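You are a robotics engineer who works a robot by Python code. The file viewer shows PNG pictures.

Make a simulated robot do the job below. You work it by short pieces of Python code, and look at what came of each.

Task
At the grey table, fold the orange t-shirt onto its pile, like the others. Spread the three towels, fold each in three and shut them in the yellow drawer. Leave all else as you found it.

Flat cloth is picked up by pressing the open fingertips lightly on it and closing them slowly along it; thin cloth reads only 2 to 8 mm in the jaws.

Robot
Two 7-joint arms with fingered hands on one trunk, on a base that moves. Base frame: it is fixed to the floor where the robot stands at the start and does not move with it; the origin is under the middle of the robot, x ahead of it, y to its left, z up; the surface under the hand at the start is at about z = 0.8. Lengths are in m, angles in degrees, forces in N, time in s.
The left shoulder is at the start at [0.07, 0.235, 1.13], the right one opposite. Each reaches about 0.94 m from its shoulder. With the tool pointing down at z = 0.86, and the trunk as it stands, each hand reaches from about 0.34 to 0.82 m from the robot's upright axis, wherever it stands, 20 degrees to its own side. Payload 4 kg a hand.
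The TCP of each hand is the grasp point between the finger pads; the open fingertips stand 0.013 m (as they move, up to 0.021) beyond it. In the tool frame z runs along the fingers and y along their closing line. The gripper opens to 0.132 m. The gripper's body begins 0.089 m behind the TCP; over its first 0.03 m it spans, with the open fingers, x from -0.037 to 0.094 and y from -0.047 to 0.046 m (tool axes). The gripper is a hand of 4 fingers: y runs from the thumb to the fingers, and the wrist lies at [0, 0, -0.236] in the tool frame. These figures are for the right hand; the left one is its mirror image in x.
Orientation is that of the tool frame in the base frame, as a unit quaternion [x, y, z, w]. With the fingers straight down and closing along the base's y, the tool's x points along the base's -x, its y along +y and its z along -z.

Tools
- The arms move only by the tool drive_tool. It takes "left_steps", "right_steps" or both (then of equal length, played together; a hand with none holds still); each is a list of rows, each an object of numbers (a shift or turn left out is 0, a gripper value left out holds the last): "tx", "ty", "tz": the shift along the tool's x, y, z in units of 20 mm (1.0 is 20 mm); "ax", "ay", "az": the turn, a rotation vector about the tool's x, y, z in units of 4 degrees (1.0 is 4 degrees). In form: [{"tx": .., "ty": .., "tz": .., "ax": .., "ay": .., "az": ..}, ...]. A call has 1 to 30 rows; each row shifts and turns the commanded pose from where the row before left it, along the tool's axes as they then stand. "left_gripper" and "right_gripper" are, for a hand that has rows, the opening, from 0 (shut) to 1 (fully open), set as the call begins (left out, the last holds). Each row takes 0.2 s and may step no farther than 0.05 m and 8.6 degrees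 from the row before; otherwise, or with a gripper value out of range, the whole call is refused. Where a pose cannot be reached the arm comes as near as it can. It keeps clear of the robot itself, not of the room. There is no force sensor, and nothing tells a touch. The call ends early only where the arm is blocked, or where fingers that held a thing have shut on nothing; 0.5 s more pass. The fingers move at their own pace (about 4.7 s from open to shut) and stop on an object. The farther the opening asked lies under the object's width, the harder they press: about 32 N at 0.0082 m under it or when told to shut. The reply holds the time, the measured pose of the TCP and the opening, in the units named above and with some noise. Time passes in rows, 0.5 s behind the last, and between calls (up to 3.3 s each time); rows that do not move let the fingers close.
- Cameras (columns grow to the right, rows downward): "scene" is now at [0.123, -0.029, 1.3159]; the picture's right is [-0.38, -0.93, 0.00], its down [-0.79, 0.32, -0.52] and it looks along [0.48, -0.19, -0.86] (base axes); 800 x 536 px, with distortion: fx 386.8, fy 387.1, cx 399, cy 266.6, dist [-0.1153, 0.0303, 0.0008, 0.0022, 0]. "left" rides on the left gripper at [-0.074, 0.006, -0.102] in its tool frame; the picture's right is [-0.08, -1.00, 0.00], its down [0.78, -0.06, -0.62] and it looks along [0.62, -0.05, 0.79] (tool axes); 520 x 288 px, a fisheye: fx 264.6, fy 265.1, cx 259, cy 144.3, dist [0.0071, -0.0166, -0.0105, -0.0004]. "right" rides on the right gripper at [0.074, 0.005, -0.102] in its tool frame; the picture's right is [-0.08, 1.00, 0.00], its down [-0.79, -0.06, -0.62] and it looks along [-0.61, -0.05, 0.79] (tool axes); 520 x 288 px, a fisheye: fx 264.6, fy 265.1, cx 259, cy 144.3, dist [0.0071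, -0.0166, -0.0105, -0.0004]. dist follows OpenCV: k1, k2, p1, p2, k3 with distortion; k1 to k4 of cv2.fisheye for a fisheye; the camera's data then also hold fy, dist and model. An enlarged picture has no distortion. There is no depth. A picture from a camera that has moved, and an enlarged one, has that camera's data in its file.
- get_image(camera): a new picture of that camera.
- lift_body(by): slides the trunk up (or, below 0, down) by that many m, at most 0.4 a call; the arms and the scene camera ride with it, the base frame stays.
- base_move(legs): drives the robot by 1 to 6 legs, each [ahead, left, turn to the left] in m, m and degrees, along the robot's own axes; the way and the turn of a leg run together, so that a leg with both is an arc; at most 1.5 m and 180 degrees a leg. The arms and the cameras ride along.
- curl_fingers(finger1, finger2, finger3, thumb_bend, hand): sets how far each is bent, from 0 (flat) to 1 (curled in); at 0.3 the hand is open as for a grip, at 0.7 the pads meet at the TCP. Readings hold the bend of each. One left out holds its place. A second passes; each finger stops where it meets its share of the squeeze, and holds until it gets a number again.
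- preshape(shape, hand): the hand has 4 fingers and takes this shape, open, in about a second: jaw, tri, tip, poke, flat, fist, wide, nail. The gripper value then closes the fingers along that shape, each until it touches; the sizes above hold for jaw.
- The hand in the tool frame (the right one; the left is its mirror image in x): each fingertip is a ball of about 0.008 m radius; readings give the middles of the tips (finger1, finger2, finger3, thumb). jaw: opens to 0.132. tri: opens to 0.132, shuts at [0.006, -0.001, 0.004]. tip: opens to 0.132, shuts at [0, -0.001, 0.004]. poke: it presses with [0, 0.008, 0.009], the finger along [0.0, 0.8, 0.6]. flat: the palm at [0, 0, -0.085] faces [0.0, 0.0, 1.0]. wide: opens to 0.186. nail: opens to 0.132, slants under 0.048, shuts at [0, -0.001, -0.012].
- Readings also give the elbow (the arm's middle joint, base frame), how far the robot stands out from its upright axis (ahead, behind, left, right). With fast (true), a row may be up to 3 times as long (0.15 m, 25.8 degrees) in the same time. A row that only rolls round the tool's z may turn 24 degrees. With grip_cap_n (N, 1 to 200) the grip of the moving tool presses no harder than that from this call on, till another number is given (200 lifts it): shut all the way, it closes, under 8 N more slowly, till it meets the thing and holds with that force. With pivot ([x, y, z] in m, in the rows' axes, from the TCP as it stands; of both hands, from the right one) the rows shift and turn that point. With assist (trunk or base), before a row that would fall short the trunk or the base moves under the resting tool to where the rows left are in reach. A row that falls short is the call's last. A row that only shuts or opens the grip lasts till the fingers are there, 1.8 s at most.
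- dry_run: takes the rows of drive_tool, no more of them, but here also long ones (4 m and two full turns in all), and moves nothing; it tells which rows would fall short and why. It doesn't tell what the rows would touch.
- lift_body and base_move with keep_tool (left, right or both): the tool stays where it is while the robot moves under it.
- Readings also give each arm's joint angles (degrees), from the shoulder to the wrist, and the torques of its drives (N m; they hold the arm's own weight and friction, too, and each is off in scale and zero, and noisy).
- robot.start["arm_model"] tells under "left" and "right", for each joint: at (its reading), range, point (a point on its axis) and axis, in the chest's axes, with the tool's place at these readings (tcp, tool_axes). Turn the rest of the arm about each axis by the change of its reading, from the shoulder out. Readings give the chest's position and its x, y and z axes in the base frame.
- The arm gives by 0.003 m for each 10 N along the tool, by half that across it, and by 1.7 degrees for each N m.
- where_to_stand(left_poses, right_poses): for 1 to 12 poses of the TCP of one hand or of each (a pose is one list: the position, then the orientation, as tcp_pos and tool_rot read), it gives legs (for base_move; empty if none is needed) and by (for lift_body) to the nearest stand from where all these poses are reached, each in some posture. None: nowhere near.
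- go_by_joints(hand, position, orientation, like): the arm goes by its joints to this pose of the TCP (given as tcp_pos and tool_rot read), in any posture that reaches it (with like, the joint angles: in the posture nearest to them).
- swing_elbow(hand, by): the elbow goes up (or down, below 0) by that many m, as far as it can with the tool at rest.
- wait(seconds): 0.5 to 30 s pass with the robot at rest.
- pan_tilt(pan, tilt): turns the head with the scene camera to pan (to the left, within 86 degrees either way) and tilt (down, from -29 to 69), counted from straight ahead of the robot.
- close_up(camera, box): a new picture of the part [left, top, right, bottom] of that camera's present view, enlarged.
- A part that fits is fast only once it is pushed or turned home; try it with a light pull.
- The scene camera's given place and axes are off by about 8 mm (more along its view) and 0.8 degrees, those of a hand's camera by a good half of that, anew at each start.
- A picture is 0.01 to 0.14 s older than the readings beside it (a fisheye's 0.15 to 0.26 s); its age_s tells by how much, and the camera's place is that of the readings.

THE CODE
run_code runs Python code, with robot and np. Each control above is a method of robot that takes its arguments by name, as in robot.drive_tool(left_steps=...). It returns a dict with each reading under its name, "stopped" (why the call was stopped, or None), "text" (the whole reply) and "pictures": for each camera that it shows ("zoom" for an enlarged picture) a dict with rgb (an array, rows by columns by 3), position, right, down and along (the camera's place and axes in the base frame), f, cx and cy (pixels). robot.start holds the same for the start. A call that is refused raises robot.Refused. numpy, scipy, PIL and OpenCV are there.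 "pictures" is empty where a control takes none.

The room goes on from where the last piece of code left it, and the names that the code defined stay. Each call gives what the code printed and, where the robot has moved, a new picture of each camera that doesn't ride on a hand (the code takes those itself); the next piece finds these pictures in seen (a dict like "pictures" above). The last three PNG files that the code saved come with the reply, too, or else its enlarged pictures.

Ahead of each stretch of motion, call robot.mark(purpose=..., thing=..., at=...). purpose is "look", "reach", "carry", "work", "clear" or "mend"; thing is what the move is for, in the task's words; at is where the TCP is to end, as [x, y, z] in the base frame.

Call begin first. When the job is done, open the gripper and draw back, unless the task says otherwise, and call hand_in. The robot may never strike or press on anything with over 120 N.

Request:
begin()

```text
The code runs in /workdir/runs/start0.
time: 0.0
left_tcp_pos: [0.5493, 0.0975, 0.8327]
left_tool_rot: [0.001, 1.0, 0.004, -0.003]
left_finger_gap: 0.1318
left_shape: jaw
left_bend: [0.3, 0.3, 0.3, 0.3]
left_fingertips: [[-0.0231, 0.0734, 0.005], [-0.0001, 0.0743, 0.0051], [0.0232, 0.0741, 0.0055], [0.0001, -0.0757, 0.0034]]
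left_joint angles: [114.2, 17.2, -123.0, 94.9, -63.3, 20.9, -104.3]
left_joint torques: [30.6, 1.52, 8.64, -2.83, 0.21, 0.02, -0.05]
left_elbow: [0.387, 0.3129, 1.253]
right_tcp_pos: [0.5454, -0.3897, 0.8172]
right_tool_rot: [-0.004, 1.0, 0.003, 0.0]
right_finger_gap: 0.1321
right_shape: jaw
right_bend: [0.29, 0.29, 0.29, 0.3]
right_fingertips: [[0.0227, 0.0749, 0.0054], [-0.0004, 0.0746, 0.005], [-0.0224, 0.0746, 0.0049], [0.0007, -0.0749, 0.0043]]
right_joint angles: [-52.4, 136.3, 28.5, 96.0, -53.9, 22.8, 44.8]
right_joint torques: [15.28, 3.97, 4.32, -3.54, 0.56, -0.44, 0.35]
right_elbow: [0.2939, -0.4649, 1.2672]
trunk travel left (down, up): [-0.609, 0.331]
robot x, y, heading: [0.003, -0.0009, 0.0]
stands out: [0.65, 0.29, 0.39, 0.55]
chest position: [0.0039, -0.0013, 1.1293]
chest axes: [[1.0, 0.0, -0.0037], [0.0, 1.0, 0.001], [0.0037, -0.001, 1.0]]
head pan, tilt: [-22.1, 58.7]
at 0 s; pictures: scene
```

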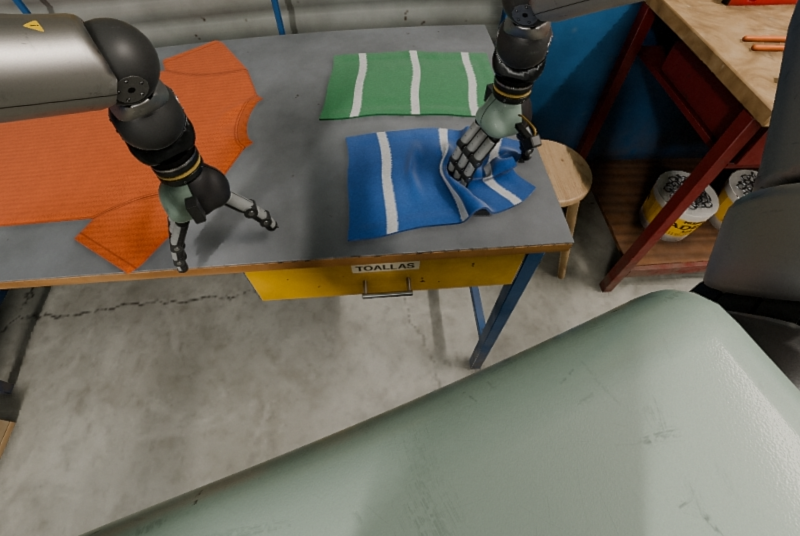

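```python
from PIL import Image
import json
print(robot.start.keys())
print(robot.start['arm_model'])
for k,v in robot.start['pictures'].items():
    print(k,{a:b for a,b in v.items() if a!='rgb'})
for c in ['left','right']:
    r=robot.get_image(camera=c)
    p=r['pictures'][c]
    print({a:b for a,b in p.items() if a!='rgb'})
    Image.fromarray(p['rgb']).resize((1040,576),Image.LANCZOS).save(c+'.png')
print([m for m in dir(robot) if not m.startswith('_')])
```

```text
dict_keys(['stopped', 'text', 'time', 'left_tcp_pos', 'left_tool_rot', 'left_finger_gap', 'left_shape', 'left_bend', 'left_fingertips', 'left_joint angles', 'left_joint torques', 'left_elbow', 'right_tcp_pos', 'right_tool_rot', 'right_finger_gap', 'right_shape', 'right_bend', 'right_fingertips', 'right_joint angles', 'right_joint torques', 'right_elbow', 'trunk travel left (down, up)', 'robot x, y, heading', 'stands out', 'chest position', 'chest axes', 'head pan, tilt', 'pictures', 'arm_model'])
{'left': {'at': [114.17, 17.16, -122.99, 94.87, -63.29, 20.89, -104.28], 'range': [[-66.0, 170.0], [-23.0, 147.0], [-147.0, 147.0], [2.0, 144.0], [-84.0, 84.0], [-115.0, 115.0], [-172.0, 172.0]], 'point': [[0.0658, 0.1634, 0.0003], [0.0658, 0.2366, 0.0003], [0.1565, 0.2674, 0.0413], [0.3822, 0.3141, 0.1248], [0.5157, 0.0904, 0.017], [0.5429, 0.0977, -0.0562], [0.543, 0.0981, -0.1112]], 'axis': [[0.0, -1.0, 0.001], [-0.4127, 0.0009, 0.9108], [-0.8703, -0.2955, -0.3941], [0.1999, 0.5194, -0.8308], [-0.9053, -0.2264, -0.3593], [-0.2449, 0.9695, 0.0061], [-0.0013, -0.0066, 1.0]], 'slides': [False, False, False, False, False, False, False], 'tcp': [0.5432, 0.0993, -0.2925], 'tool_axes': [[-1.0, 0.0018, -0.0013], [0.0018, 1.0, 0.0066], [0.0013, 0.0066, -1.0]]}, 'right': {'at': [-52.43, 136.28, 28.47, 95.97, -53.88, 22.81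, 44.78], 'range': [[-66.0, 170.0], [-23.0, 147.0], [-147.0, 147.0], [2.0, 144.0], [-84.0, 84.0], [-115.0, 115.0], [-172.0, 172.0]], 'point': [[0.0658, -0.1611, 0.0007], [0.0658, -0.2344, 0.0007], [0.1253, -0.3064, 0.047], [0.2893, -0.4635, 0.1393], [0.5157, -0.3679, 0.0011], [0.5378, -0.3891, -0.0711], [0.5382, -0.3889, -0.1261]], 'axis': [[0.0, -1.0, 0.001], [-0.6126, 0.0008, 0.7904], [0.5713, -0.6906, 0.4435], [0.1881, 0.6361, 0.7483], [0.6513, -0.6511, 0.3897], [0.7047, 0.7095, 0.0075], [0.0069, 0.0038, -1.0]], 'slides': [False, False, False, False, False, False, False], 'tcp': [0.5394, -0.3882, -0.3075], 'tool_axes': [[-1.0, -0.0071, -0.0069], [-0.0071, 1.0, 0.0038], [0.0069, 0.0038, -1.0]]}}
scene {'position': array([ 0.123 , -0.029 ,  1.3159]), 'right': array([-3.757e-01, -9.267e-01,  5.000e-04]), 'down': array([-0.794 ,  0.3217, -0.5158]), 'along': array([ 0.4778, -0.1942, -0.8567]), 'f': 386.8, 'cx': 399.0, 'cy': 266.6, 'fy': 387.1, 'dist': array([-0.1153,  0.0303,  0.0008,  0.0022,  0.    ]), 'model': 'radial', 'age_s': 0.028}
right {'position': array([ 0.4718, -0.3863,  0.9195]), 'right': array([0.0711, 0.9975, 0.0049]), 'down': array([ 0.7855, -0.059 ,  0.616 ]), 'along': array([ 0.6148, -0.0399, -0.7877]), 'f': 264.6, 'cx': 259.0, 'cy': 144.3, 'fy': 265.1, 'dist': array([ 0.0071, -0.0166, -0.0105, -0.0004]), 'model': 'fisheye', 'age_s': 0.2}
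left {'position': array([0.6238, 0.1021, 0.934 ]), 'right': array([ 0.0749, -0.9972, -0.0082]), 'down': array([-0.7812, -0.0638,  0.6209]), 'along': array([-0.6197, -0.0401, -0.7839]), 'f': 264.6, 'cx': 259.0, 'cy': 144.3, 'fy': 265.1, 'dist': array([ 0.0071, -0.0166, -0.0105, -0.0004]), 'model': 'fisheye', 'age_s': 0.176}
{'position': array([0.6232, 0.1019, 0.9342]), 'right': array([ 0.0746, -0.9971, -0.0092]), 'down': array([-0.7806, -0.0642,  0.6217]), 'along': array([-0.6205, -0.0392, -0.7833]), 'f': 264.6, 'cx': 259.0, 'cy': 144.3, 'fy': 265.1, 'dist': array([ 0.0071, -0.0166, -0.0105, -0.0004]), 'model': 'fisheye', 'age_s': 0.159}
{'position': array([ 0.4713, -0.3864,  0.9202]), 'right': array([0.0717, 0.9974, 0.0096]), 'down': array([ 0.7859, -0.0624,  0.6152]), 'along': array([ 0.6142, -0.0366, -0.7883]), 'f': 264.6, 'cx': 259.0, 'cy': 144.3, 'fy': 265.1, 'dist': array([ 0.0071, -0.0166, -0.0105, -0.0004]), 'model': 'fisheye', 'age_s': 0.183}
['Refused', 'start']
at 0 s; pictures: left.png, right.png
```

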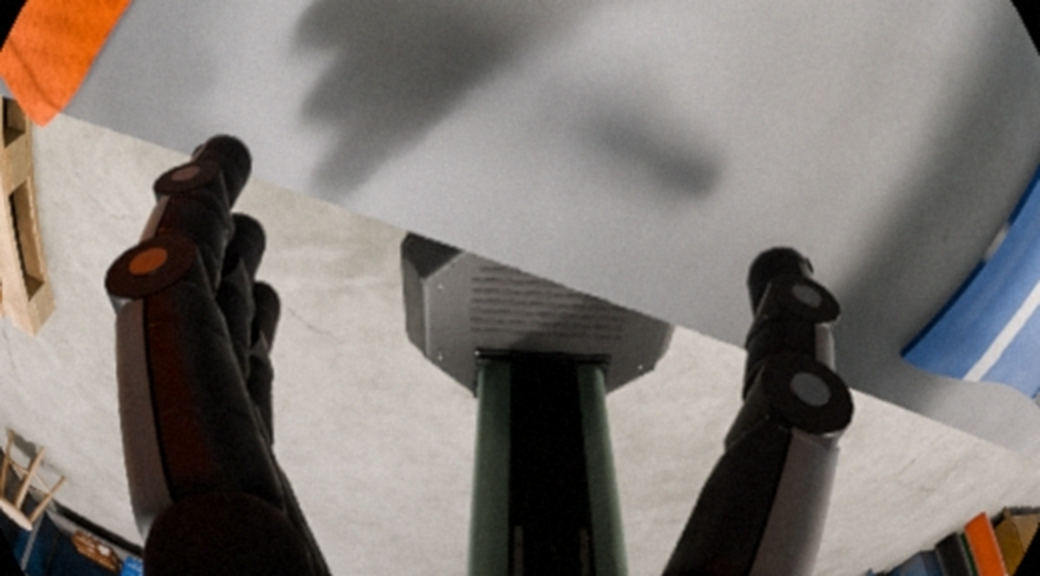

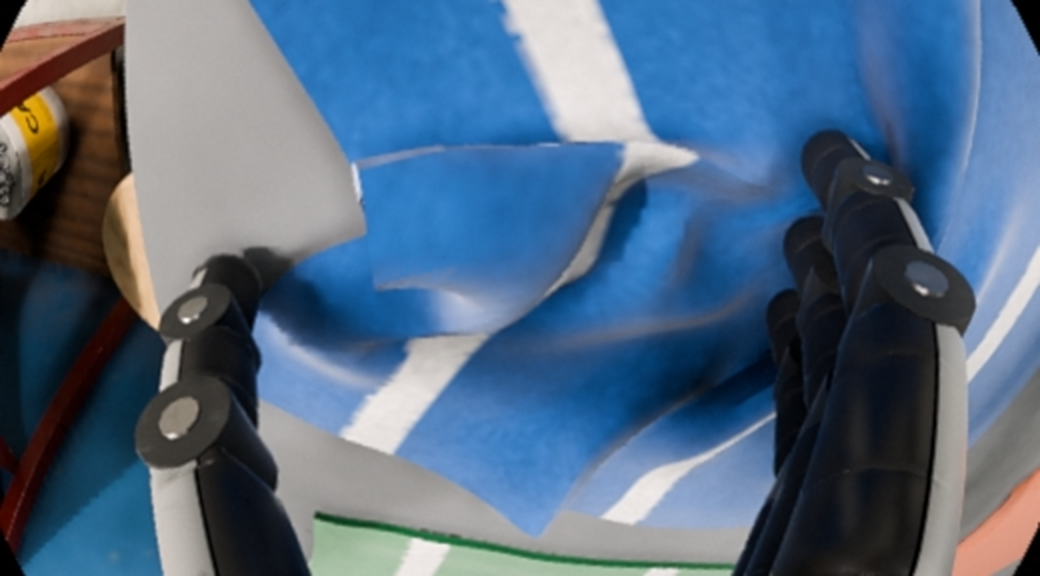

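```python
robot.mark(purpose="look", thing="grey table, t-shirt pile and towels", at=[0.549,0.0975,0.833])
P0=robot.start['pictures']['scene']
r=robot.pan_tilt(pan=35,tilt=42)
print(r['text'])
P1=r['pictures']['scene']
```

```text
time: 2.1
left_tcp_pos: [0.5489, 0.0978, 0.8331]
left_tool_rot: [0.001, 1.0, 0.004, -0.004]
left_finger_gap: 0.1318
left_shape: jaw
left_bend: [0.3, 0.3, 0.3, 0.3]
left_fingertips: [[-0.0231, 0.0734, 0.005], [-0.0001, 0.0743, 0.0051], [0.0232, 0.0741, 0.0055], [0.0001, -0.0757, 0.0034]]
left_joint angles: [114.2, 17.2, -123.0, 94.9, -63.4, 20.9, -104.3]
left_joint torques: [29.43, 0.78, 8.48, -3.24, 0.25, 0.24, -0.06]
left_elbow: [0.387, 0.3129, 1.253]
right_tcp_pos: [0.5449, -0.3897, 0.8177]
right_tool_rot: [-0.003, 1.0, 0.006, -0.001]
right_finger_gap: 0.1318
right_shape: jaw
right_bend: [0.3, 0.3, 0.3, 0.3]
right_fingertips: [[0.0232, 0.0731, 0.0048], [0.0003, 0.0741, 0.0051], [-0.0234, 0.074, 0.0047], [0.0007, -0.0749, 0.0043]]
right_joint angles: [-52.3, 136.0, 28.5, 96.0, -53.9, 23.1, 44.7]
right_joint torques: [16.34, 4.86, 4.66, -3.76, 0.0, -0.02, 0.05]
right_elbow: [0.2929, -0.4659, 1.267]
trunk travel left (down, up): [-0.609, 0.331]
robot x, y, heading: [0.003, -0.0009, 0.0]
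stands out: [0.65, 0.29, 0.39, 0.55]
chest position: [0.004, -0.0011, 1.1294]
chest axes: [[1.0, 0.0, -0.0038], [0.0, 1.0, 0.0008], [0.0038, -0.0008, 1.0]]
head pan, tilt: [35.0, 41.9]
Traceback (most recent call last):
  File "code2", line 6, in <module>
    P1=r['pictures']['scene']
       ~~~~~~~~~~~~~^^^^^^^^^
KeyError: 'scene'
at 2 s; pictures: scene
```

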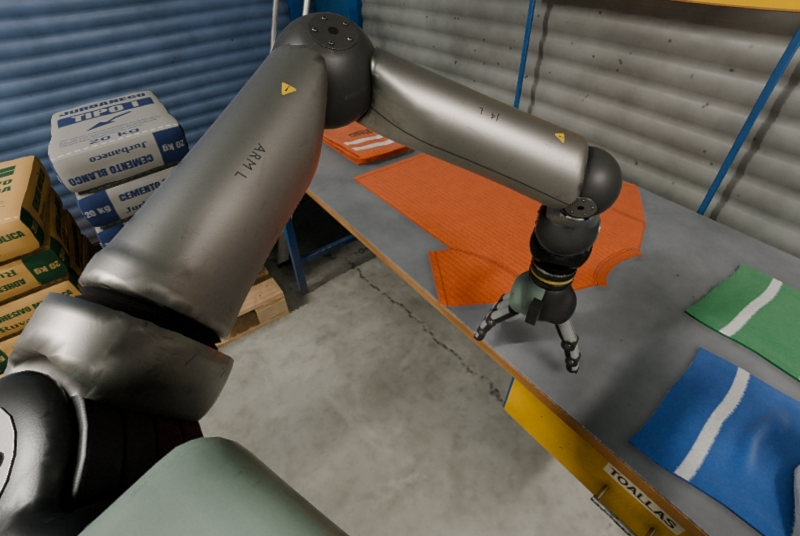

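```python
import cv2
from scipy.spatial.transform import Rotation as Rot
P1=seen['scene']
def proj(P,X):
    X=np.asarray(X,float); d=X-np.asarray(P['position'])
    x=d@np.asarray(P['right']); y=d@np.asarray(P['down']); z=d@np.asarray(P['along'])
    fx=P['f']; fy=P.get('fy',fx); m=P.get('model'); k=P.get('dist')
    if m=='fisheye':
        r=np.hypot(x,y); th=np.arctan2(r,z); td=th*(1+k[0]*th**2+k[1]*th**4+k[2]*th**6+k[3]*th**8)
        s=td/np.maximum(r,1e-9); u=x*s; v=y*s; ok=th<1.25
    else:
        zz=np.maximum(z,1e-6); a=x/zz; b=y/zz; r2=a*a+b*b; ok=(z>0)&(r2<2.5)
        if k is not None and m=='radial':
            rad=1+k[0]*r2+k[1]*r2**2+k[4]*r2**3
            u=a*rad+2*k[2]*a*b+k[3]*(r2+2*a*a); v=b*rad+k[2]*(r2+2*b*b)+2*k[3]*a*b
        else: u,v=a,b
    U=np.where(ok,fx*u+P['cx'],-1e4); V=np.where(ok,fy*v+P['cy'],-1e4)
    return np.stack([U,V],-1)
def ray(P,uv):
    uv=np.asarray(uv,float).reshape(-1,1,2); fx=P['f']; fy=P.get('fy',fx)
    K=np.array([[fx,0,P['cx']],[0,fy,P['cy']],[0,0,1]]); m=P.get('model')
    if m=='fisheye': n=cv2.fisheye.undistortPoints(uv,K,np.asarray(P['dist'],float))
    elif m=='radial': n=cv2.undistortPointsIter(uv,K,np.asarray(P['dist'],float),None,None,(3,100,1e-9))
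    else: n=cv2.undistortPoints(uv,K,None)
    n=n.reshape(-1,2)
    d=n[:,:1]*np.asarray(P['right'])+n[:,1:]*np.asarray(P['down'])+np.asarray(P['along'])
    return d/np.linalg.norm(d,axis=1,keepdims=True)
def bp(P,uv,z):
    d=ray(P,uv); o=np.asarray(P['position']); t=(z-o[2])/d[:,2]
    return o+d*t[:,None]
def tri(obs):
    A=np.zeros((3,3)); b=np.zeros(3); L=[]
    for P,uv in obs:
        d=ray(P,uv)[0]; o=np.asarray(P['position']); M=np.eye(3)-np.outer(d,d); A+=M; b+=M@o; L.append((M,o))
    X=np.linalg.solve(A,b); return X,[float(np.linalg.norm(M@(X-o))) for M,o in L]
np.set_printoptions(precision=4,suppress=True,linewidth=150)
for nm,P,uv in [('P0 front edge',P0,[[0,283],[200,269],[400,255],[573,242]]),('P0 back',P0,[[488,25],[240,39]]),('P1 front',P1,[[310,190],[400,268],[520,372],[700,525]])]:
    print(nm,bp(P,uv,0.8))
r=robot.close_up(camera='scene',box=[290,95,450,202]); Z=r['pictures']['zoom']
print({a:b for a,b in Z.items() if a!='rgb'},Z['rgb'].shape)
```

```text
P0 front edge [[ 0.6356  0.4932  0.8   ]
 [ 0.5266  0.1517  0.8   ]
 [ 0.43   -0.1555  0.8   ]
 [ 0.3468 -0.4307  0.8   ]]
P0 back [[ 1.0285 -0.6554  0.8   ]
 [ 1.2239 -0.0184  0.8   ]]
P1 front [[ 0.7356  0.7734  0.8   ]
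 [ 0.6172  0.3923  0.8   ]
 [ 0.5229  0.0891  0.8   ]
 [ 0.4379 -0.1942  0.8   ]]
{'position': array([0.13  , 0.0513, 1.3405]), 'right': array([ 0.5741, -0.8188, -0.0029]), 'down': array([-0.5497, -0.3828, -0.7425]), 'along': array([ 0.6068,  0.4278, -0.6699]), 'f': 1845.2, 'cx': 545.4, 'cy': 846.8, 'age_s': 0.037} (538, 800, 3)
at 2 s; pictures: 006_zoom.png
```

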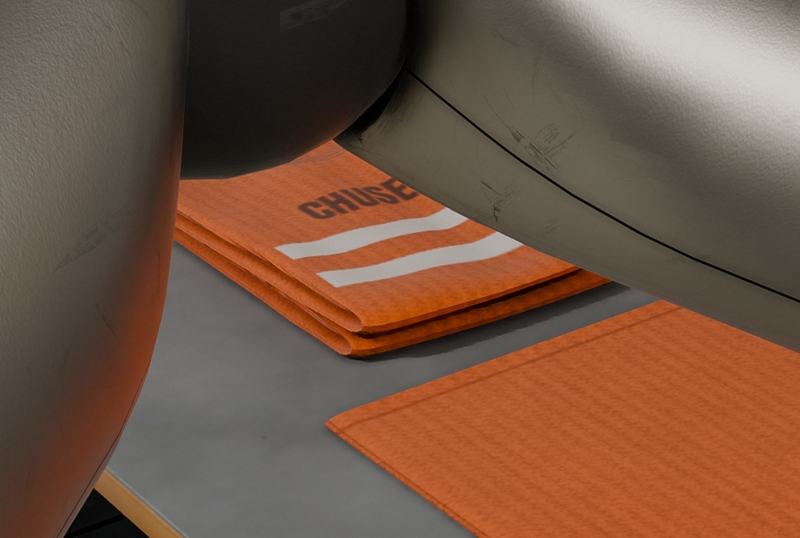

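```python
TH=np.radians(-17.6); ZT=0.80
eu=np.array([np.cos(TH),np.sin(TH),0]); ev=np.array([-np.sin(TH),np.cos(TH),0]); ez=np.array([0,0,1.])
def W(u,v,z): return u*eu+v*ev+z*ez
def T(X):
    X=np.asarray(X); return np.stack([X@eu,X@ev,X[...,2]],-1)
def ortho(P,vr=(1.7,-0.5),ur=(1.35,0.3),z=None,s=600,grid=0.1,name=None):
    z=ZT if z is None else z
    w=int((vr[0]-vr[1])*s); h=int((ur[0]-ur[1])*s)
    vv,uu=np.meshgrid(vr[0]-np.arange(w)/s,ur[0]-np.arange(h)/s)
    X=uu[...,None]*eu+vv[...,None]*ev+z*ez
    m=proj(P,X).astype(np.float32)
    im=cv2.remap(np.ascontiguousarray(P['rgb']),m[...,0],m[...,1],cv2.INTER_CUBIC)
    if grid:
        ov=im.copy()
        for v in np.arange(np.ceil(vr[1]/grid)*grid,vr[0],grid):
            x=int(round((vr[0]-v)*s)); cv2.line(ov,(x,0),(x,h),(255,255,255),1)
        for u in np.arange(np.ceil(ur[1]/grid)*grid,ur[0],grid):
            y=int(round((ur[0]-u)*s)); cv2.line(ov,(0,y),(w,y),(255,255,255),1)
        im=cv2.addWeighted(im,0.75,ov,0.25,0)
        for v in np.arange(np.ceil(vr[1]/grid)*grid,vr[0],grid):
            x=int(round((vr[0]-v)*s)); cv2.putText(im,'%.2f'%v,(x-14,12),0,0.4,(255,255,0),1,cv2.LINE_AA)
        for u in np.arange(np.ceil(ur[1]/grid)*grid,ur[0],grid):
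            y=int(round((ur[0]-u)*s)); cv2.putText(im,'%.2f'%u,(0,y+4),0,0.4,(255,255,0),1,cv2.LINE_AA)
    if name: Image.fromarray(im).save(name)
    return im
ortho(P0,name='o0.png'); ortho(P1,name='o1.png')
print(T(np.array(robot.start['left_tcp_pos'])),T(np.array(robot.start['right_tcp_pos'])))
```

```text
[0.4941 0.259  0.8327] [ 0.6377 -0.2065  0.8172]
at 2 s; pictures: o0.png, o1.png
```

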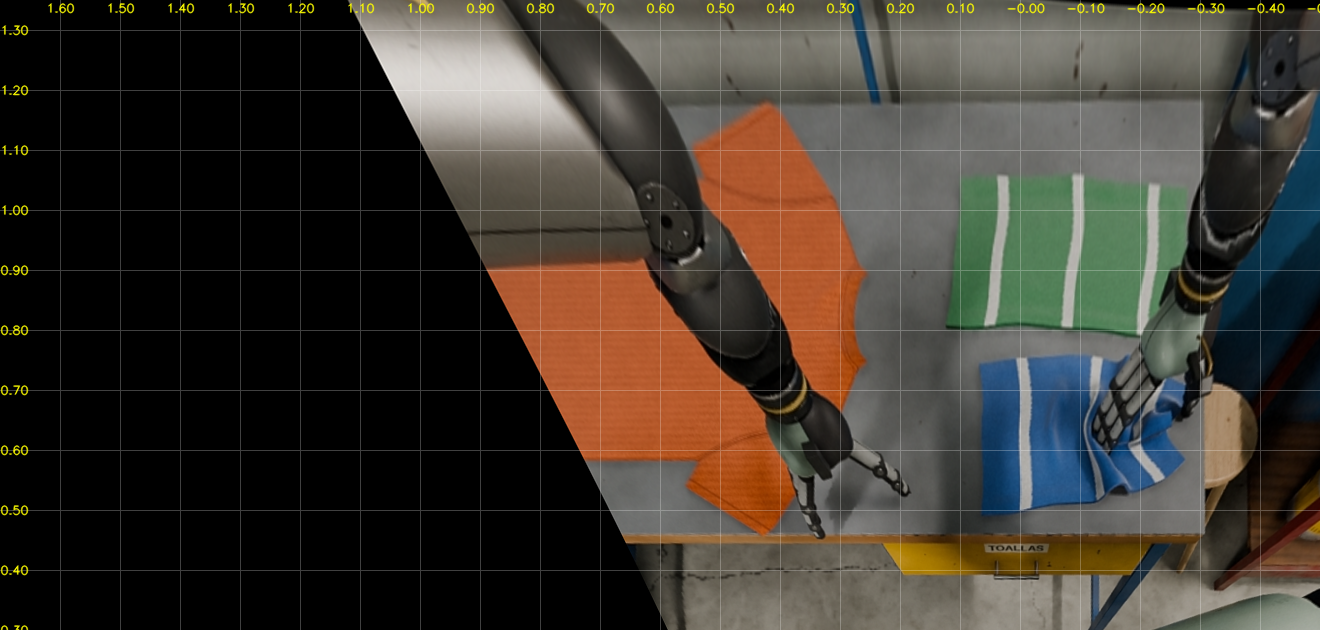

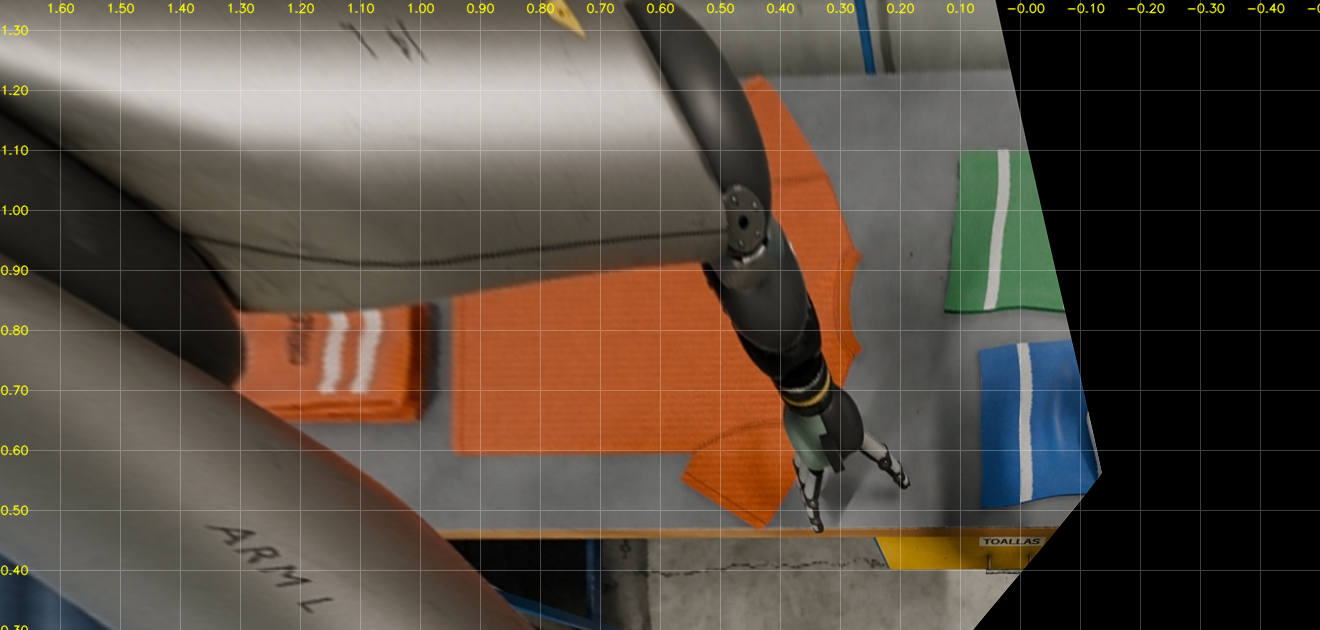

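```python
print('pallet',T(bp(P1,[[287,312],[232,340],[305,295]],0.0)))
print('right leg, stool, bench leg',T(bp(P0,[[476,368],[560,278],[606,291],[0,455],[15,425],[10,392]],0.0)))
r=robot.close_up(camera='scene',box=[620,240,800,420])
r=robot.close_up(camera='scene',box=[400,150,680,337])
r=robot.close_up(camera='scene',box=[180,130,440,350])
```

```text
pallet [[0.4048 1.3386 0.    ]
 [0.1355 1.3369 0.    ]
 [0.523  1.3856 0.    ]]
right leg, stool, bench leg [[ 0.4868 -0.2865  0.    ]
 [ 0.8138 -0.6859  0.    ]
 [ 0.7411 -0.8566  0.    ]
 [ 0.2855  1.3472  0.    ]
 [ 0.3794  1.3369  0.    ]
 [ 0.4961  1.4079  0.    ]]
at 2 s; pictures: 007_zoom.png, 008_zoom.png, 009_zoom.png
```

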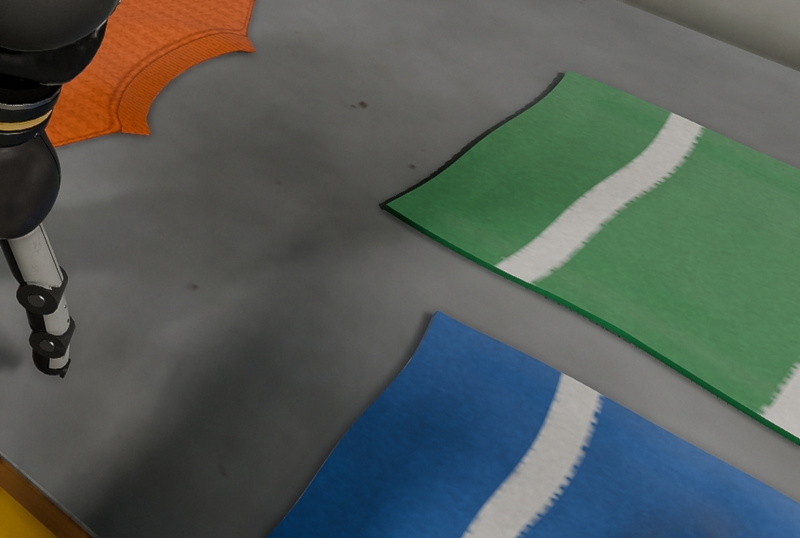

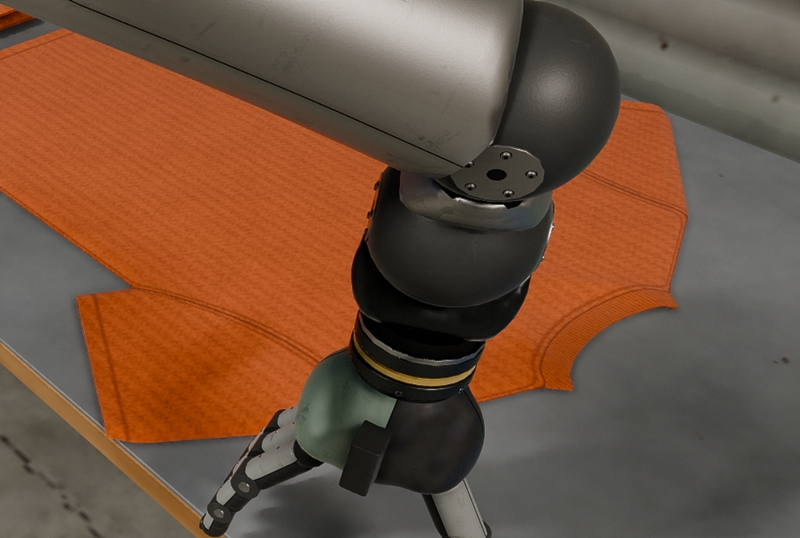

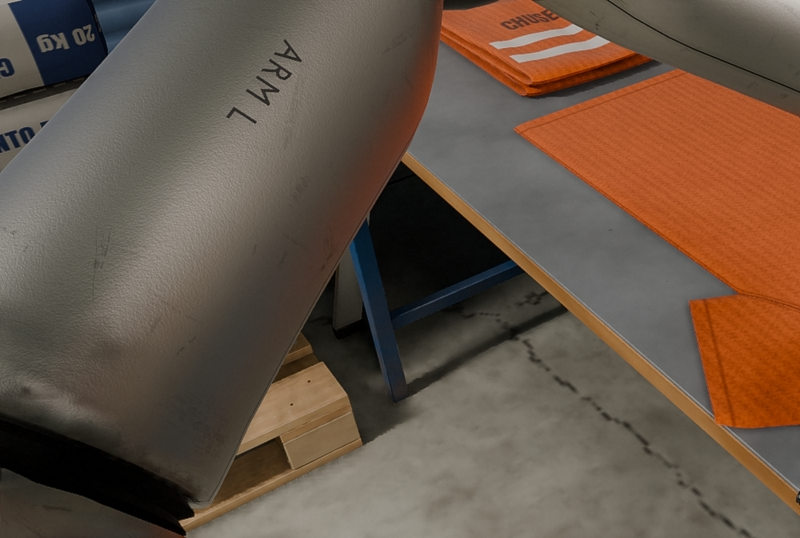

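```python
AM=robot.start['arm_model']
def fk(hand,q):
    m=AM[hand]; R=np.eye(3); t=np.zeros(3); pts=[]
    for i in range(7):
        p=np.array(m['point'][i]); a=np.array(m['axis'][i]); a=a/np.linalg.norm(a)
        pts.append(R@p+t)
        Ri=Rot.from_rotvec(a*np.radians(q[i]-m['at'][i])).as_matrix()
        t=R@(p-Ri@p)+t; R=R@Ri
    return R@np.array(m['tcp'])+t, R@np.array(m['tool_axes']).T, np.array(pts)
for h in ['left','right']:
    p,R,pts=fk(h,AM[h]['at'])
    print(h,p,R,pts,np.linalg.norm(np.diff(pts,axis=0),axis=1),sep='\n')
    print(Rot.from_quat(robot.start[h+'_tool_rot']).as_matrix())
    p,R,pts=fk(h,[0,0,0,0,0,0,0]); print('zero',p,R,pts,sep='\n')
d=ray(P1,[[700,2],[795,10]]); print(T(d))
```

```text
left
[ 0.5432  0.0993 -0.2925]
[[-1.      0.0018  0.0013]
 [ 0.0018  1.      0.0066]
 [-0.0013  0.0066 -1.    ]]
[[ 0.0658  0.1634  0.0003]
 [ 0.0658  0.2366  0.0003]
 [ 0.1565  0.2674  0.0413]
 [ 0.3822  0.3141  0.1248]
 [ 0.5157  0.0904  0.017 ]
 [ 0.5429  0.0977 -0.0562]
 [ 0.543   0.0981 -0.1112]]
[0.0732 0.1042 0.2451 0.2819 0.0784 0.055 ]
[[-1.     0.002 -0.006]
 [ 0.002  1.     0.008]
 [ 0.006  0.008 -1.   ]]
zero
[ 0.0691  0.2358 -0.942 ]
[[-0.0001  1.      0.0036]
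 [ 1.      0.0001 -0.0008]
 [-0.0008  0.0036 -1.    ]]
[[ 0.0658  0.1634  0.0003]
 [ 0.0659  0.2366  0.0002]
 [ 0.0662  0.2365 -0.104 ]
 [ 0.0984  0.2363 -0.347 ]
 [ 0.0679  0.236  -0.6273]
 [ 0.0682  0.2359 -0.7057]
 [ 0.0684  0.2359 -0.7607]]
right
[ 0.5394 -0.3882 -0.3075]
[[-1.     -0.0071  0.0069]
 [-0.0071  1.      0.0038]
 [-0.0069  0.0038 -1.    ]]
[[ 0.0658 -0.1611  0.0007]
 [ 0.0658 -0.2344  0.0007]
 [ 0.1253 -0.3064  0.047 ]
 [ 0.2893 -0.4635  0.1393]
 [ 0.5157 -0.3679  0.0011]
 [ 0.5378 -0.3891 -0.0711]
 [ 0.5382 -0.3889 -0.1261]]
[0.0733 0.1042 0.2451 0.2819 0.0784 0.055 ]
[[-1.    -0.008 -0.   ]
 [-0.008  1.     0.006]
 [-0.     0.006 -1.   ]]
zero
[ 0.0692 -0.2353 -0.9417]
[[ 0.0002  1.      0.0036]
 [ 1.     -0.0002 -0.0011]
 [-0.0011  0.0037 -1.    ]]
[[ 0.0658 -0.1611  0.0007]
 [ 0.0659 -0.2344  0.0007]
 [ 0.0661 -0.2345 -0.1035]
 [ 0.0985 -0.2348 -0.3465]
 [ 0.0681 -0.235  -0.6268]
 [ 0.0683 -0.2351 -0.7053]
 [ 0.0685 -0.2352 -0.7603]]
[[ 0.9476  0.3111 -0.0722]
 [ 0.9821  0.174  -0.072 ]]
at 2 s; pictures: none, as the robot has not moved
```

```python
from scipy.optimize import least_squares
def fkfast_setup(hand):
    m=AM[hand]; return np.array(m['point']),np.array([np.array(a)/np.linalg.norm(a) for a in m['axis']]),np.array(m['at']),np.array(m['tcp']),np.array(m['tool_axes']).T,np.array(m['range'])
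KS={h:fkfast_setup(h) for h in ['left','right']}
def rodr(a,th):
    K=np.array([[0,-a[2],a[1]],[a[2],0,-a[0]],[-a[1],a[0],0]]); return np.eye(3)+np.sin(th)*K+(1-np.cos(th))*K@K
def fkj(hand,q):
    P,A,at,tcp,TA,rg=KS[hand]; R=np.eye(3); t=np.zeros(3); pts=[]; ax=[]
    for i in range(7):
        pts.append(R@P[i]+t); ax.append(R@A[i]); Ri=rodr(A[i],np.radians(q[i]-at[i])); t=R@(P[i]-Ri@P[i])+t; R=R@Ri
    p=R@tcp+t; pts=np.array(pts); ax=np.array(ax)
    J=np.vstack([np.cross(ax,p-pts).T,ax.T])
    return p,R@TA,pts,J
def ik(hand,p,R,q0,it=80,margin=3,center=0.0):
    rg=KS[hand][5]; lo=rg[:,0]+margin; hi=rg[:,1]-margin; q=np.clip(np.array(q0,float),lo,hi)
    for k in range(it):
        pp,RR,pts,J=fkj(hand,q); e=np.r_[p-pp,0.25*Rot.from_matrix(R@RR.T).as_rotvec()]; J=J.copy(); J[3:]*=0.25
        if np.linalg.norm(e)<2e-4 and (center==0 or k>40): break
        free=np.ones(7,bool)
        for _ in range(3):
            Jf=J*free; Ji=Jf.T@np.linalg.inv(Jf@Jf.T+1e-4*np.eye(6)); dq=Ji@e
            if center and k<40:
                g=-((q-(lo+hi)/2)/((hi-lo)/2))**5*center*free; dq=dq+g-Ji@(Jf@g)
            dq=np.degrees(dq); dq*=min(1,15/max(1e-9,np.abs(dq).max()))
            bad=((q+dq<lo)|(q+dq>hi))&free
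            if not bad.any(): break
            q=np.where(bad,np.clip(q+dq,lo,hi),q); free&=~bad
        q=np.clip(q+dq*free,lo,hi)
    pp,RR,pts,J=fkj(hand,q)
    return q,np.linalg.norm(p-pp),np.degrees(np.linalg.norm(Rot.from_matrix(R@RR.T).as_rotvec())),pts[3]
def Rloc(yaw,tilt=0,tdir=0):
    # fingers down; tool y at heading yaw (0 = ahead); then fingers lean by tilt toward heading tdir
    y=np.array([np.cos(np.radians(yaw)),np.sin(np.radians(yaw)),0]); z=np.array([0,0,-1.]); R=np.c_[np.cross(y,z),y,z]
    d=np.array([np.cos(np.radians(tdir)),np.sin(np.radians(tdir)),0])
    return rodr(np.cross(z,d),np.radians(tilt))@R
for q in [[0,0,0,90,0,0,0],[0,0,0,90,45,0,0],[0,0,0,90,0,45,0]]:
    p,R,pts,J=fkj('right',q); print(q,p,'y',R[:,1],'z',R[:,2])
rng=np.random.default_rng(0)
def sols(hand,p,R,n=25):
    out=[]; rg=KS[hand][5]
    for i in range(n):
        q,e,a,el=ik(hand,np.array(p),R,rng.uniform(rg[:,0],rg[:,1]),center=0.3)
        if e<2e-3 and a<1 and all(np.abs(q-o[0]).max()>20 for o in out): out.append((q,el))
    return out
for zc in [1.13,1.3]:
  for p in [[0.35,-0.2,0.82],[0.6,-0.2,0.82],[0.75,-0.2,0.82]]:
    print(zc,p)
    for q,el in sols('right',np.array(p)-[0,0,zc],Rloc(0),12): print('   ',q.round(0),el.round(2))
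```

```text
[0, 0, 0, 90, 0, 0, 0] [ 0.6936 -0.2348 -0.3758] y [-0.0037  0.001   1.    ] z [ 1.     -0.0001  0.0036]
[0, 0, 0, 90, 45, 0, 0] [ 0.6014 -0.4574 -0.3759] y [-0.0037  0.001   1.    ] z [ 0.707  -0.7072  0.0033]
[0, 0, 0, 90, 0, 45, 0] [ 0.6238 -0.2346 -0.2089] y [-0.7097  0.0007  0.7045] z [0.7046 0.0007 0.7097]
1.13 [0.35, -0.2, 0.82]
1.13 [0.6, -0.2, 0.82]
    [ 104.   28. -115.   81.  -74.   15.  143.] [ 0.38 -0.37  0.07]
1.13 [0.75, -0.2, 0.82]
    [ 71.  -5.  -7.  25.  37. -98. -29.] [ 0.4  -0.2  -0.08]
1.3 [0.35, -0.2, 0.82]
    [  73.   47. -105.  123.  -72.  -24.  164.] [ 0.31 -0.47 -0.08]
1.3 [0.6, -0.2, 0.82]
    [  77.   25. -100.   65.  -71.   -4.  130.] [ 0.38 -0.36 -0.07]
    [  27.    0.  -10.   77.   22. -104.  -12.] [ 0.25 -0.23 -0.3 ]
1.3 [0.75, -0.2, 0.82]
at 2 s; pictures: none, as the robot has not moved
```

```python
PL0=robot.get_image(camera='left')['pictures']['left']; PR0=robot.get_image(camera='right')['pictures']['right']
for z in [0.15,0.25,0.35]:
    print(z,bp(PL0,np.array([[475,358],[612,362],[405,235],[672,328],[410,338],[668,358]])/2,z))
# column front edges as lines
for uv in [[475,365],[468,570],[607,370],[625,570]]:
    d=ray(PL0,np.array([uv])/2)[0]; print(uv,d)
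r=robot.close_up(camera='left',box=[170,90,370,288])
```

```text
0.15 [[-0.1932  0.1404  0.15  ]
 [-0.1826 -0.1544  0.15  ]
 [ 0.1074  0.2734  0.15  ]
 [-0.0751 -0.2621  0.15  ]
 [-0.1471  0.2779  0.15  ]
 [-0.1632 -0.2775  0.15  ]]
0.25 [[-0.0891  0.1356  0.25  ]
 [-0.0798 -0.1217  0.25  ]
 [ 0.1732  0.2516  0.25  ]
 [ 0.014  -0.2156  0.25  ]
 [-0.0488  0.2555  0.25  ]
 [-0.0629 -0.229   0.25  ]]
0.35 [[ 0.015   0.1308  0.35  ]
 [ 0.023  -0.0889  0.35  ]
 [ 0.239   0.2298  0.35  ]
 [ 0.103  -0.1691  0.35  ]
 [ 0.0494  0.2331  0.35  ]
 [ 0.0374 -0.1806  0.35  ]]
[475, 365] [-0.7299  0.0327 -0.6827]
[468, 570] [-0.9337  0.0235 -0.3574]
[607, 370] [-0.7107 -0.2143 -0.67  ]
[625, 570] [-0.9011 -0.2564 -0.3497]
at 2 s; pictures: 012_zoom.png
```

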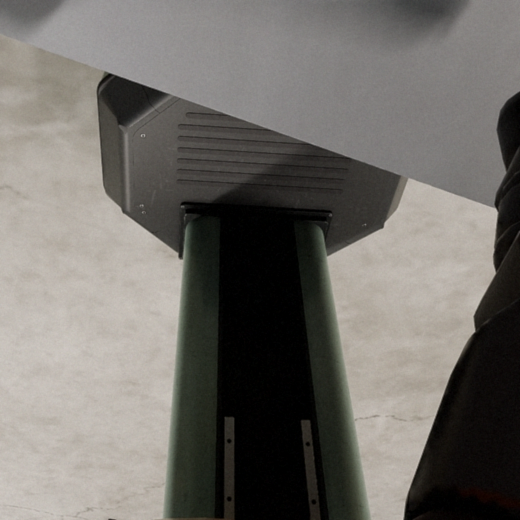

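```python
S={}
def upd(r):
    for k,v in r.items():
        if k not in('pictures','text'): S[k]=v
    if r.get('stopped'): print('STOPPED:',r['stopped'])
    return r
def pose(h): return np.array(S[h+'_tcp_pos']),Rot.from_quat(S[h+'_tool_rot']).as_matrix()
def chest(): return np.array(S['chest position']),np.array(S['chest axes']).T
def show():
    x,y,hd=S['robot x, y, heading']; print('t',S['time'],'base uv',T(np.array([x,y,0]))[:2],'hd',round(hd-np.degrees(TH),1),'chest z',S['chest position'][2],'out',S['stands out'])
    for h in['left','right']:
        p,R=pose(h); print(' ',h,T(p),'y',T(R[:,1]).round(2),'z',T(R[:,2]).round(2),'gap',S[h+'_finger_gap'],'q',S[h+'_joint angles'],'elb',T(np.array(S[h+'_elbow'])).round(2))
robot.mark(purpose="reach", thing="orange t-shirt", at=[0.549,0.0975,1.07])
upd(robot.lift_body(by=0.24)); show()
for h,sg in[('left',1),('right',-1)]:
    print(h)
    for q,el in sols(h,np.array([0.33,sg*0.38,1.02-1.37]),Rloc(0,20,0),15): print('   ',q.round(0),el.round(2))
```

```text
t 5.5 base uv [0.0031 0.    ] hd 17.6 chest z 1.3701 out [0.65, 0.29, 0.39, 0.55]
  left [0.4943 0.2585 1.0725] y [-0.3   0.95  0.01] z [-0.01  0.01 -1.  ] gap 0.1318 q [114.0, 17.2, -122.8, 95.1, -63.4, 20.7, -104.1] elb [0.27 0.42 1.49]
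  right [ 0.6381 -0.2069  1.0566] y [-0.31  0.95  0.01] z [-0.    0.01 -1.  ] gap 0.1321 q [-52.4, 136.1, 28.4, 96.2, -53.8, 22.7, 44.8] elb [ 0.42 -0.36  1.51]
left
right
at 6 s; pictures: scene
```

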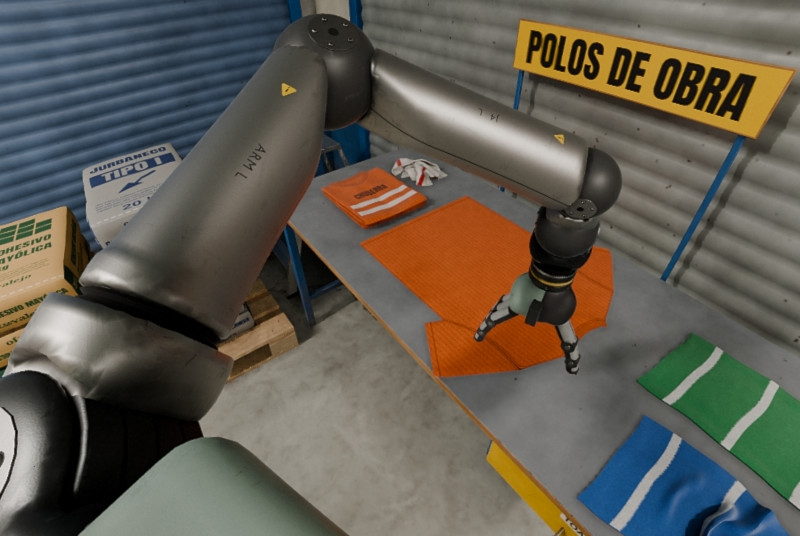

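```python
P2=seen['scene']
print({a:b for a,b in P2.items() if a!='rgb'})
ortho(P2,name='o2.png')
Z2=robot.close_up(camera='scene',box=[305,140,465,247])['pictures']['zoom']
Image.fromarray(Z2['rgb']).save('z2.png')
for nm,a,b in[('hem near',[354,178.5],[360,244]),('green corner',[684.5,309],[637,380]),('blue corner',[699,347],[642.5,414.5]),('sleeve',[429,252],[425.5,323]),('blue near',[629,441],[578,497])]:
    X,e=tri([(P1,a),(P2,b)]); print(nm,T(X),e)
print('sign',T(bp(P2,[[514,68],[757,137]],1.2)))
```

```text
{'position': array([0.1316, 0.051 , 1.5812]), 'right': array([ 0.5742, -0.8187, -0.0032]), 'down': array([-0.55  , -0.3828, -0.7423]), 'along': array([ 0.6065,  0.428 , -0.67  ]), 'f': 386.8, 'cx': 399.0, 'cy': 266.6, 'fy': 387.1, 'dist': array([-0.1153,  0.0303,  0.0008,  0.0022,  0.    ]), 'model': 'radial', 'age_s': 0.021}
hem near [0.6045 0.9522 0.7905] [0.0009615089616464964, 0.0009615089616465751]
green corner [0.8286 0.1239 0.807 ] [0.003765287504133556, 0.0037652875041336476]
blue corner [0.7585 0.0687 0.8053] [0.0014578966738140204, 0.0014578966738141145]
sleeve [0.5565 0.5662 0.7952] [0.001748422282343036, 0.0017484222823430518]
blue near [0.5117 0.0624 0.7918] [0.002489109783231032, 0.002489109783231042]
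sign [[1.3768 1.0438 1.2   ]
 [1.4501 0.2527 1.2   ]]
at 6 s; pictures: o2.png, z2.png
```

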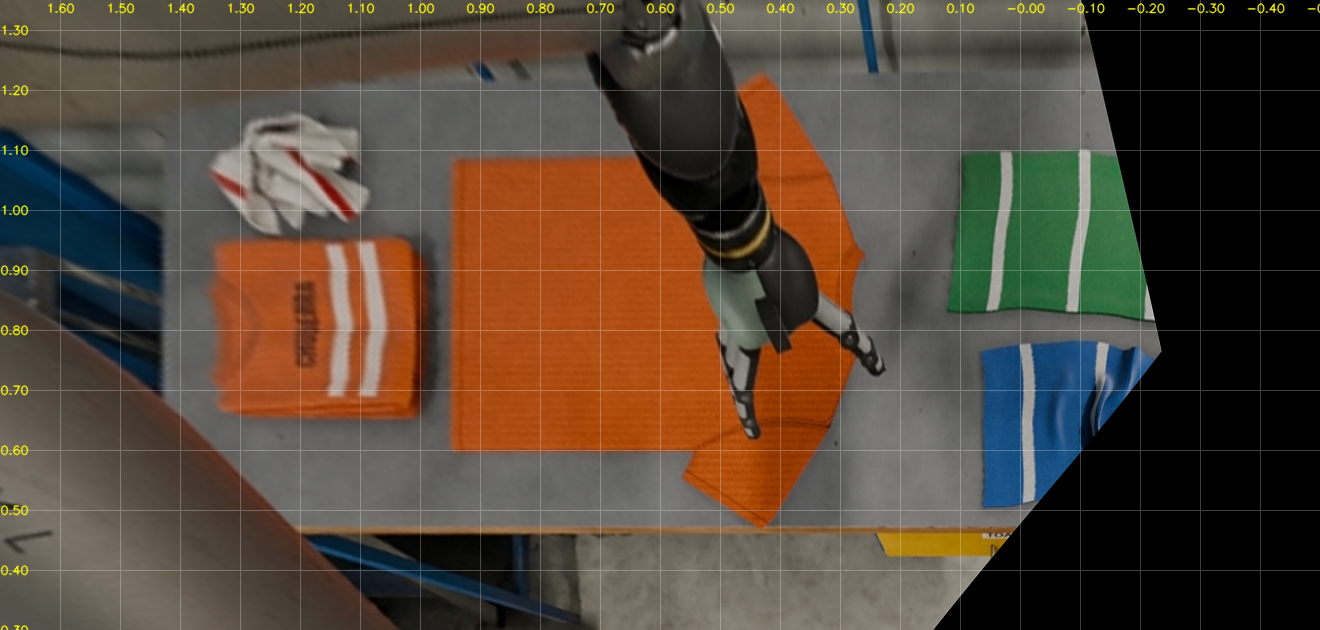

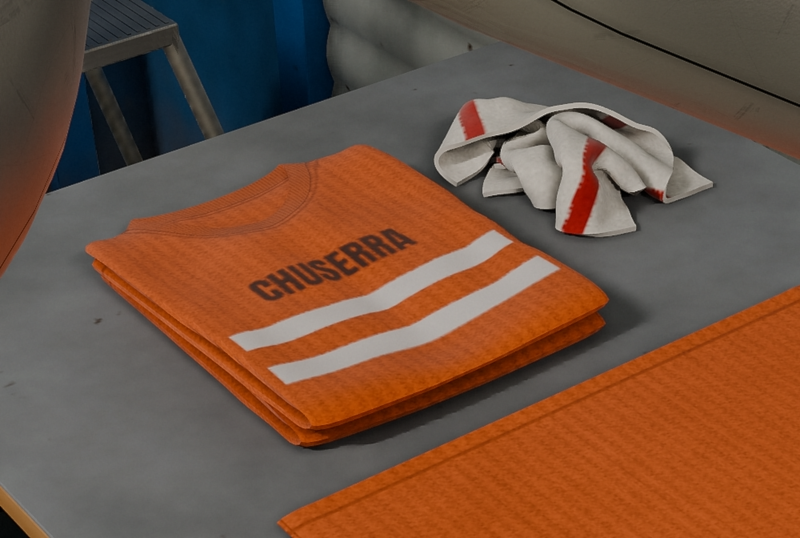

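```python
for h,sg in[('left',1),('right',-1)]:
  for p in [[0.33,0.38,-0.35],[0.38,0.38,-0.35],[0.38,0.36,-0.40],[0.35,0.25,-0.55],[0.45,0.25,-0.55]]:
    for tilt in [0,20]:
        pp=np.array(p)*[1,sg,1]
        q,e,a,el=ik(h,pp,Rloc(0,tilt,0),[0,20,0,100,0,-80,0],center=0.1)
        print(h,p,tilt,q.round(0),round(e,4),round(a,1),el.round(2))
```

```text
left [0.33, 0.38, -0.35] 0 [ -13.  -14.   32.  141.   -9. -112.  -27.] 0.0538 11.3 [ 0.02  0.17 -0.34]
left [0.33, 0.38, -0.35] 20 [  -1.  -20.   43.  141.    2. -112.  -48.] 0.0324 0.3 [ 0.08  0.14 -0.33]
left [0.38, 0.38, -0.35] 0 [  -8.  -10.   28.  136.   -9. -112.  -23.] 0.0574 12.1 [ 0.04  0.19 -0.34]
left [0.38, 0.38, -0.35] 20 [  -1.  -16.   36.  140.   -0. -112.  -39.] 0.0068 2.3 [ 0.09  0.16 -0.34]
left [0.38, 0.36, -0.4] 0 [  -9.   -8.   25.  130.   -8. -112.  -19.] 0.0367 7.3 [ 0.04  0.2  -0.35]
left [0.38, 0.36, -0.4] 20 [ -13.   -2.   18.  136.   30. -106.  -45.] 0.0 0.0 [ 0.02  0.24 -0.34]
left [0.35, 0.25, -0.55] 0 [-18.   2.  -0. 117.   8. -99.  -7.] 0.0 0.0 [-0.01  0.25 -0.34]
left [0.35, 0.25, -0.55] 20 [-32.   1.   5. 124. -16. -72.  12.] 0.0 0.0 [-0.09  0.25 -0.31]
left [0.45, 0.25, -0.55] 0 [  -1.    1.    0.  101.    4. -100.   -5.] 0.0 0.0 [ 0.09  0.24 -0.35]
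left [0.45, 0.25, -0.55] 20 [-14.  -0.   4. 112. -10. -78.   6.] 0.0 0.0 [ 0.01  0.24 -0.34]
right [0.33, 0.38, -0.35] 0 [ -13.  -14.   32.  141.   -9. -112.  -28.] 0.0532 11.3 [ 0.02 -0.17 -0.34]
right [0.33, 0.38, -0.35] 20 [  -1.  -20.   43.  141.    2. -112.  -49.] 0.0314 0.4 [ 0.08 -0.14 -0.33]
right [0.38, 0.38, -0.35] 0 [  -8.  -10.   28.  135.   -9. -112.  -23.] 0.0572 12.0 [ 0.05 -0.19 -0.34]
right [0.38, 0.38, -0.35] 20 [  -1.  -16.   37.  140.    0. -112.  -40.] 0.0068 2.3 [ 0.09 -0.16 -0.34]
right [0.38, 0.36, -0.4] 0 [  -8.   -8.   25.  130.   -9. -112.  -19.] 0.0365 7.3 [ 0.05 -0.2  -0.35]
right [0.38, 0.36, -0.4] 20 [ -13.   -2.   18.  136.   31. -106.  -46.] 0.0 0.0 [ 0.02 -0.23 -0.34]
right [0.35, 0.25, -0.55] 0 [-18.   1.  -0. 117.   8. -99.  -7.] 0.0 0.0 [-0.01 -0.24 -0.34]
right [0.35, 0.25, -0.55] 20 [-31.   1.   6. 124. -17. -72.  13.] 0.0 0.0 [-0.09 -0.24 -0.31]
right [0.45, 0.25, -0.55] 0 [  -1.    1.    1.  101.    4. -100.   -5.] 0.0 0.0 [ 0.09 -0.24 -0.35]
right [0.45, 0.25, -0.55] 20 [-14.  -1.   5. 112. -10. -77.   5.] 0.0 0.0 [ 0.01 -0.23 -0.34]
at 6 s; pictures: none, as the robot has not moved
```

```python
for h,sg in[('left',1),('right',-1)]:
  for p in [[0.33,0.36,-0.40],[0.33,0.25,-0.55],[0.45,0.25,-0.55],[0.5,0.25,-0.35],[0.68,0.25,-0.52]]:
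    for yaw in [180,0]:
        pp=np.array(p)*[1,sg,1]
        q,e,a,el=ik(h,pp,Rloc(yaw,0,0),[60,40,-90,100,-60,0,-30 if yaw else 140],center=0.1)
        print(h,p,yaw,q.round(0),round(e,4),round(a,1),el.round(2))
```

```text
left [0.33, 0.36, -0.4] 180 [ 78.  80. -96. 131. -78. -13. -39.] 0.0 0.0 [ 0.16  0.57 -0.02]
left [0.33, 0.36, -0.4] 0 [ 76.  80. -95. 131. -78. -13. 141.] 0.0 0.0 [ 0.16  0.57 -0.02]
left [0.33, 0.25, -0.55] 180 [ 56.  55. -98. 116. -64. -32. -35.] 0.0 0.0 [ 0.25  0.5  -0.13]
left [0.33, 0.25, -0.55] 0 [ 52.  55. -92. 116. -67. -33. 144.] 0.0 0.0 [ 0.24  0.5  -0.14]
left [0.45, 0.25, -0.55] 180 [ 65.  45. -99.  96. -64. -20. -43.] 0.0 0.0 [ 0.31  0.46 -0.12]
left [0.45, 0.25, -0.55] 0 [ 61.  46. -93.  95. -67. -22. 136.] 0.0 0.0 [ 0.3   0.46 -0.13]
left [0.5, 0.25, -0.35] 180 [ 103.   44. -116.  106.  -72.    5.  -30.] 0.0 0.0 [0.33 0.46 0.05]
left [0.5, 0.25, -0.35] 0 [ 101.   45. -112.  106.  -74.    4.  150.] 0.0 0.0 [0.33 0.46 0.04]
left [0.68, 0.25, -0.52] 180 [  76.    5. -137.   22.  -53.   35.  -55.] 0.0 0.0 [ 0.4   0.24 -0.1 ]
left [0.68, 0.25, -0.52] 0 [  76.    4. -136.   21.  -54.   36.  124.] 0.0001 0.0 [ 0.4   0.24 -0.11]
right [0.33, 0.36, -0.4] 180 [ 77.  80. -95. 131. -78. -13. -40.] 0.0 0.0 [ 0.16 -0.57 -0.02]
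right [0.33, 0.36, -0.4] 0 [ 76.  80. -94. 131. -78. -13. 140.] 0.0 0.0 [ 0.15 -0.57 -0.02]
right [0.33, 0.25, -0.55] 180 [ 56.  55. -98. 116. -64. -32. -35.] 0.0 0.0 [ 0.25 -0.5  -0.13]
right [0.33, 0.25, -0.55] 0 [ 51.  56. -92. 116. -67. -33. 143.] 0.0 0.0 [ 0.24 -0.5  -0.14]
right [0.45, 0.25, -0.55] 180 [ 65.  45. -99.  96. -64. -20. -43.] 0.0 0.0 [ 0.31 -0.46 -0.11]
right [0.45, 0.25, -0.55] 0 [ 61.  46. -93.  95. -67. -22. 135.] 0.0 0.0 [ 0.3  -0.46 -0.13]
right [0.5, 0.25, -0.35] 180 [ 103.   45. -115.  106.  -72.    5.  -30.] 0.0 0.0 [ 0.33 -0.46  0.05]
right [0.5, 0.25, -0.35] 0 [ 101.   45. -112.  106.  -74.    3.  149.] 0.0 0.0 [ 0.33 -0.46  0.04]
right [0.68, 0.25, -0.52] 180 [  76.    5. -137.   22.  -53.   36.  -55.] 0.0 0.0 [ 0.4  -0.24 -0.1 ]
right [0.68, 0.25, -0.52] 0 [  76.    4. -136.   21.  -54.   36.  124.] 0.0001 0.0 [ 0.4  -0.24 -0.11]
at 6 s; pictures: none, as the robot has not moved
```

```python
def base_to(u,v,hd=0,keep=None):
    x,y,h=S['robot x, y, heading']; D=W(u,v,0)[:2]-[x,y]; th=np.radians(hd)+TH-np.radians(h); a=np.radians(h)+th/2
    k=1 if abs(th)<1e-4 else 2*np.sin(th/2)/th
    leg=[float((np.cos(a)*D[0]+np.sin(a)*D[1])/k),float((-np.sin(a)*D[0]+np.cos(a)*D[1])/k),float(np.degrees(th))]
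    kw={'keep_tool':keep} if keep else {}
    r=upd(robot.base_move(legs=[leg],**kw)); return r
RT=rodr(ez,TH)
def RW(yaw,tilt=0,tdir=0): return RT@Rloc(yaw,tilt,tdir)
def quat(R): return [float(a) for a in Rot.from_matrix(R).as_quat()]
def L(p): return [float(a) for a in p]
for nm,a,b in[('bag',[150,91],[171,143]),('bag2',[186,140],[181,161]),('box',[35,155],[68,206])]:
    X,e=tri([(P1,a),(P2,b)]); print(nm,T(X),e)
robot.mark(purpose="reach", thing="orange t-shirt", at=L(W(0.50,0.38,0.98)))
base_to(0.14,0.68,0); show()
```

```text
bag [0.2599 2.0369 0.8739] [0.003837653999962437, 0.0038376539999624196]
bag2 [0.4729 3.7291 0.0425] [0.05924697554438553, 0.05924697554438571]
box [-0.2381  2.0106  0.7518] [0.0015250840705105847, 0.0015250840705106471]
t 9.2 base uv [0.134  0.6833] hd 0.2 chest z 1.3702 out [0.65, 0.29, 0.39, 0.55]
  left [0.6842 0.7858 1.0727] y [-0.    1.    0.01] z [-0.01  0.01 -1.  ] gap 0.1318 q [114.1, 17.3, -122.8, 95.3, -63.4, 20.7, -104.0] elb [0.52 1.   1.49]
  right [0.6842 0.2985 1.0581] y [-0.01  1.    0.  ] z [-0.  0. -1.] gap 0.1321 q [-52.2, 136.1, 28.4, 96.3, -53.9, 22.7, 44.8] elb [0.43 0.22 1.51]
at 9 s; pictures: scene
```

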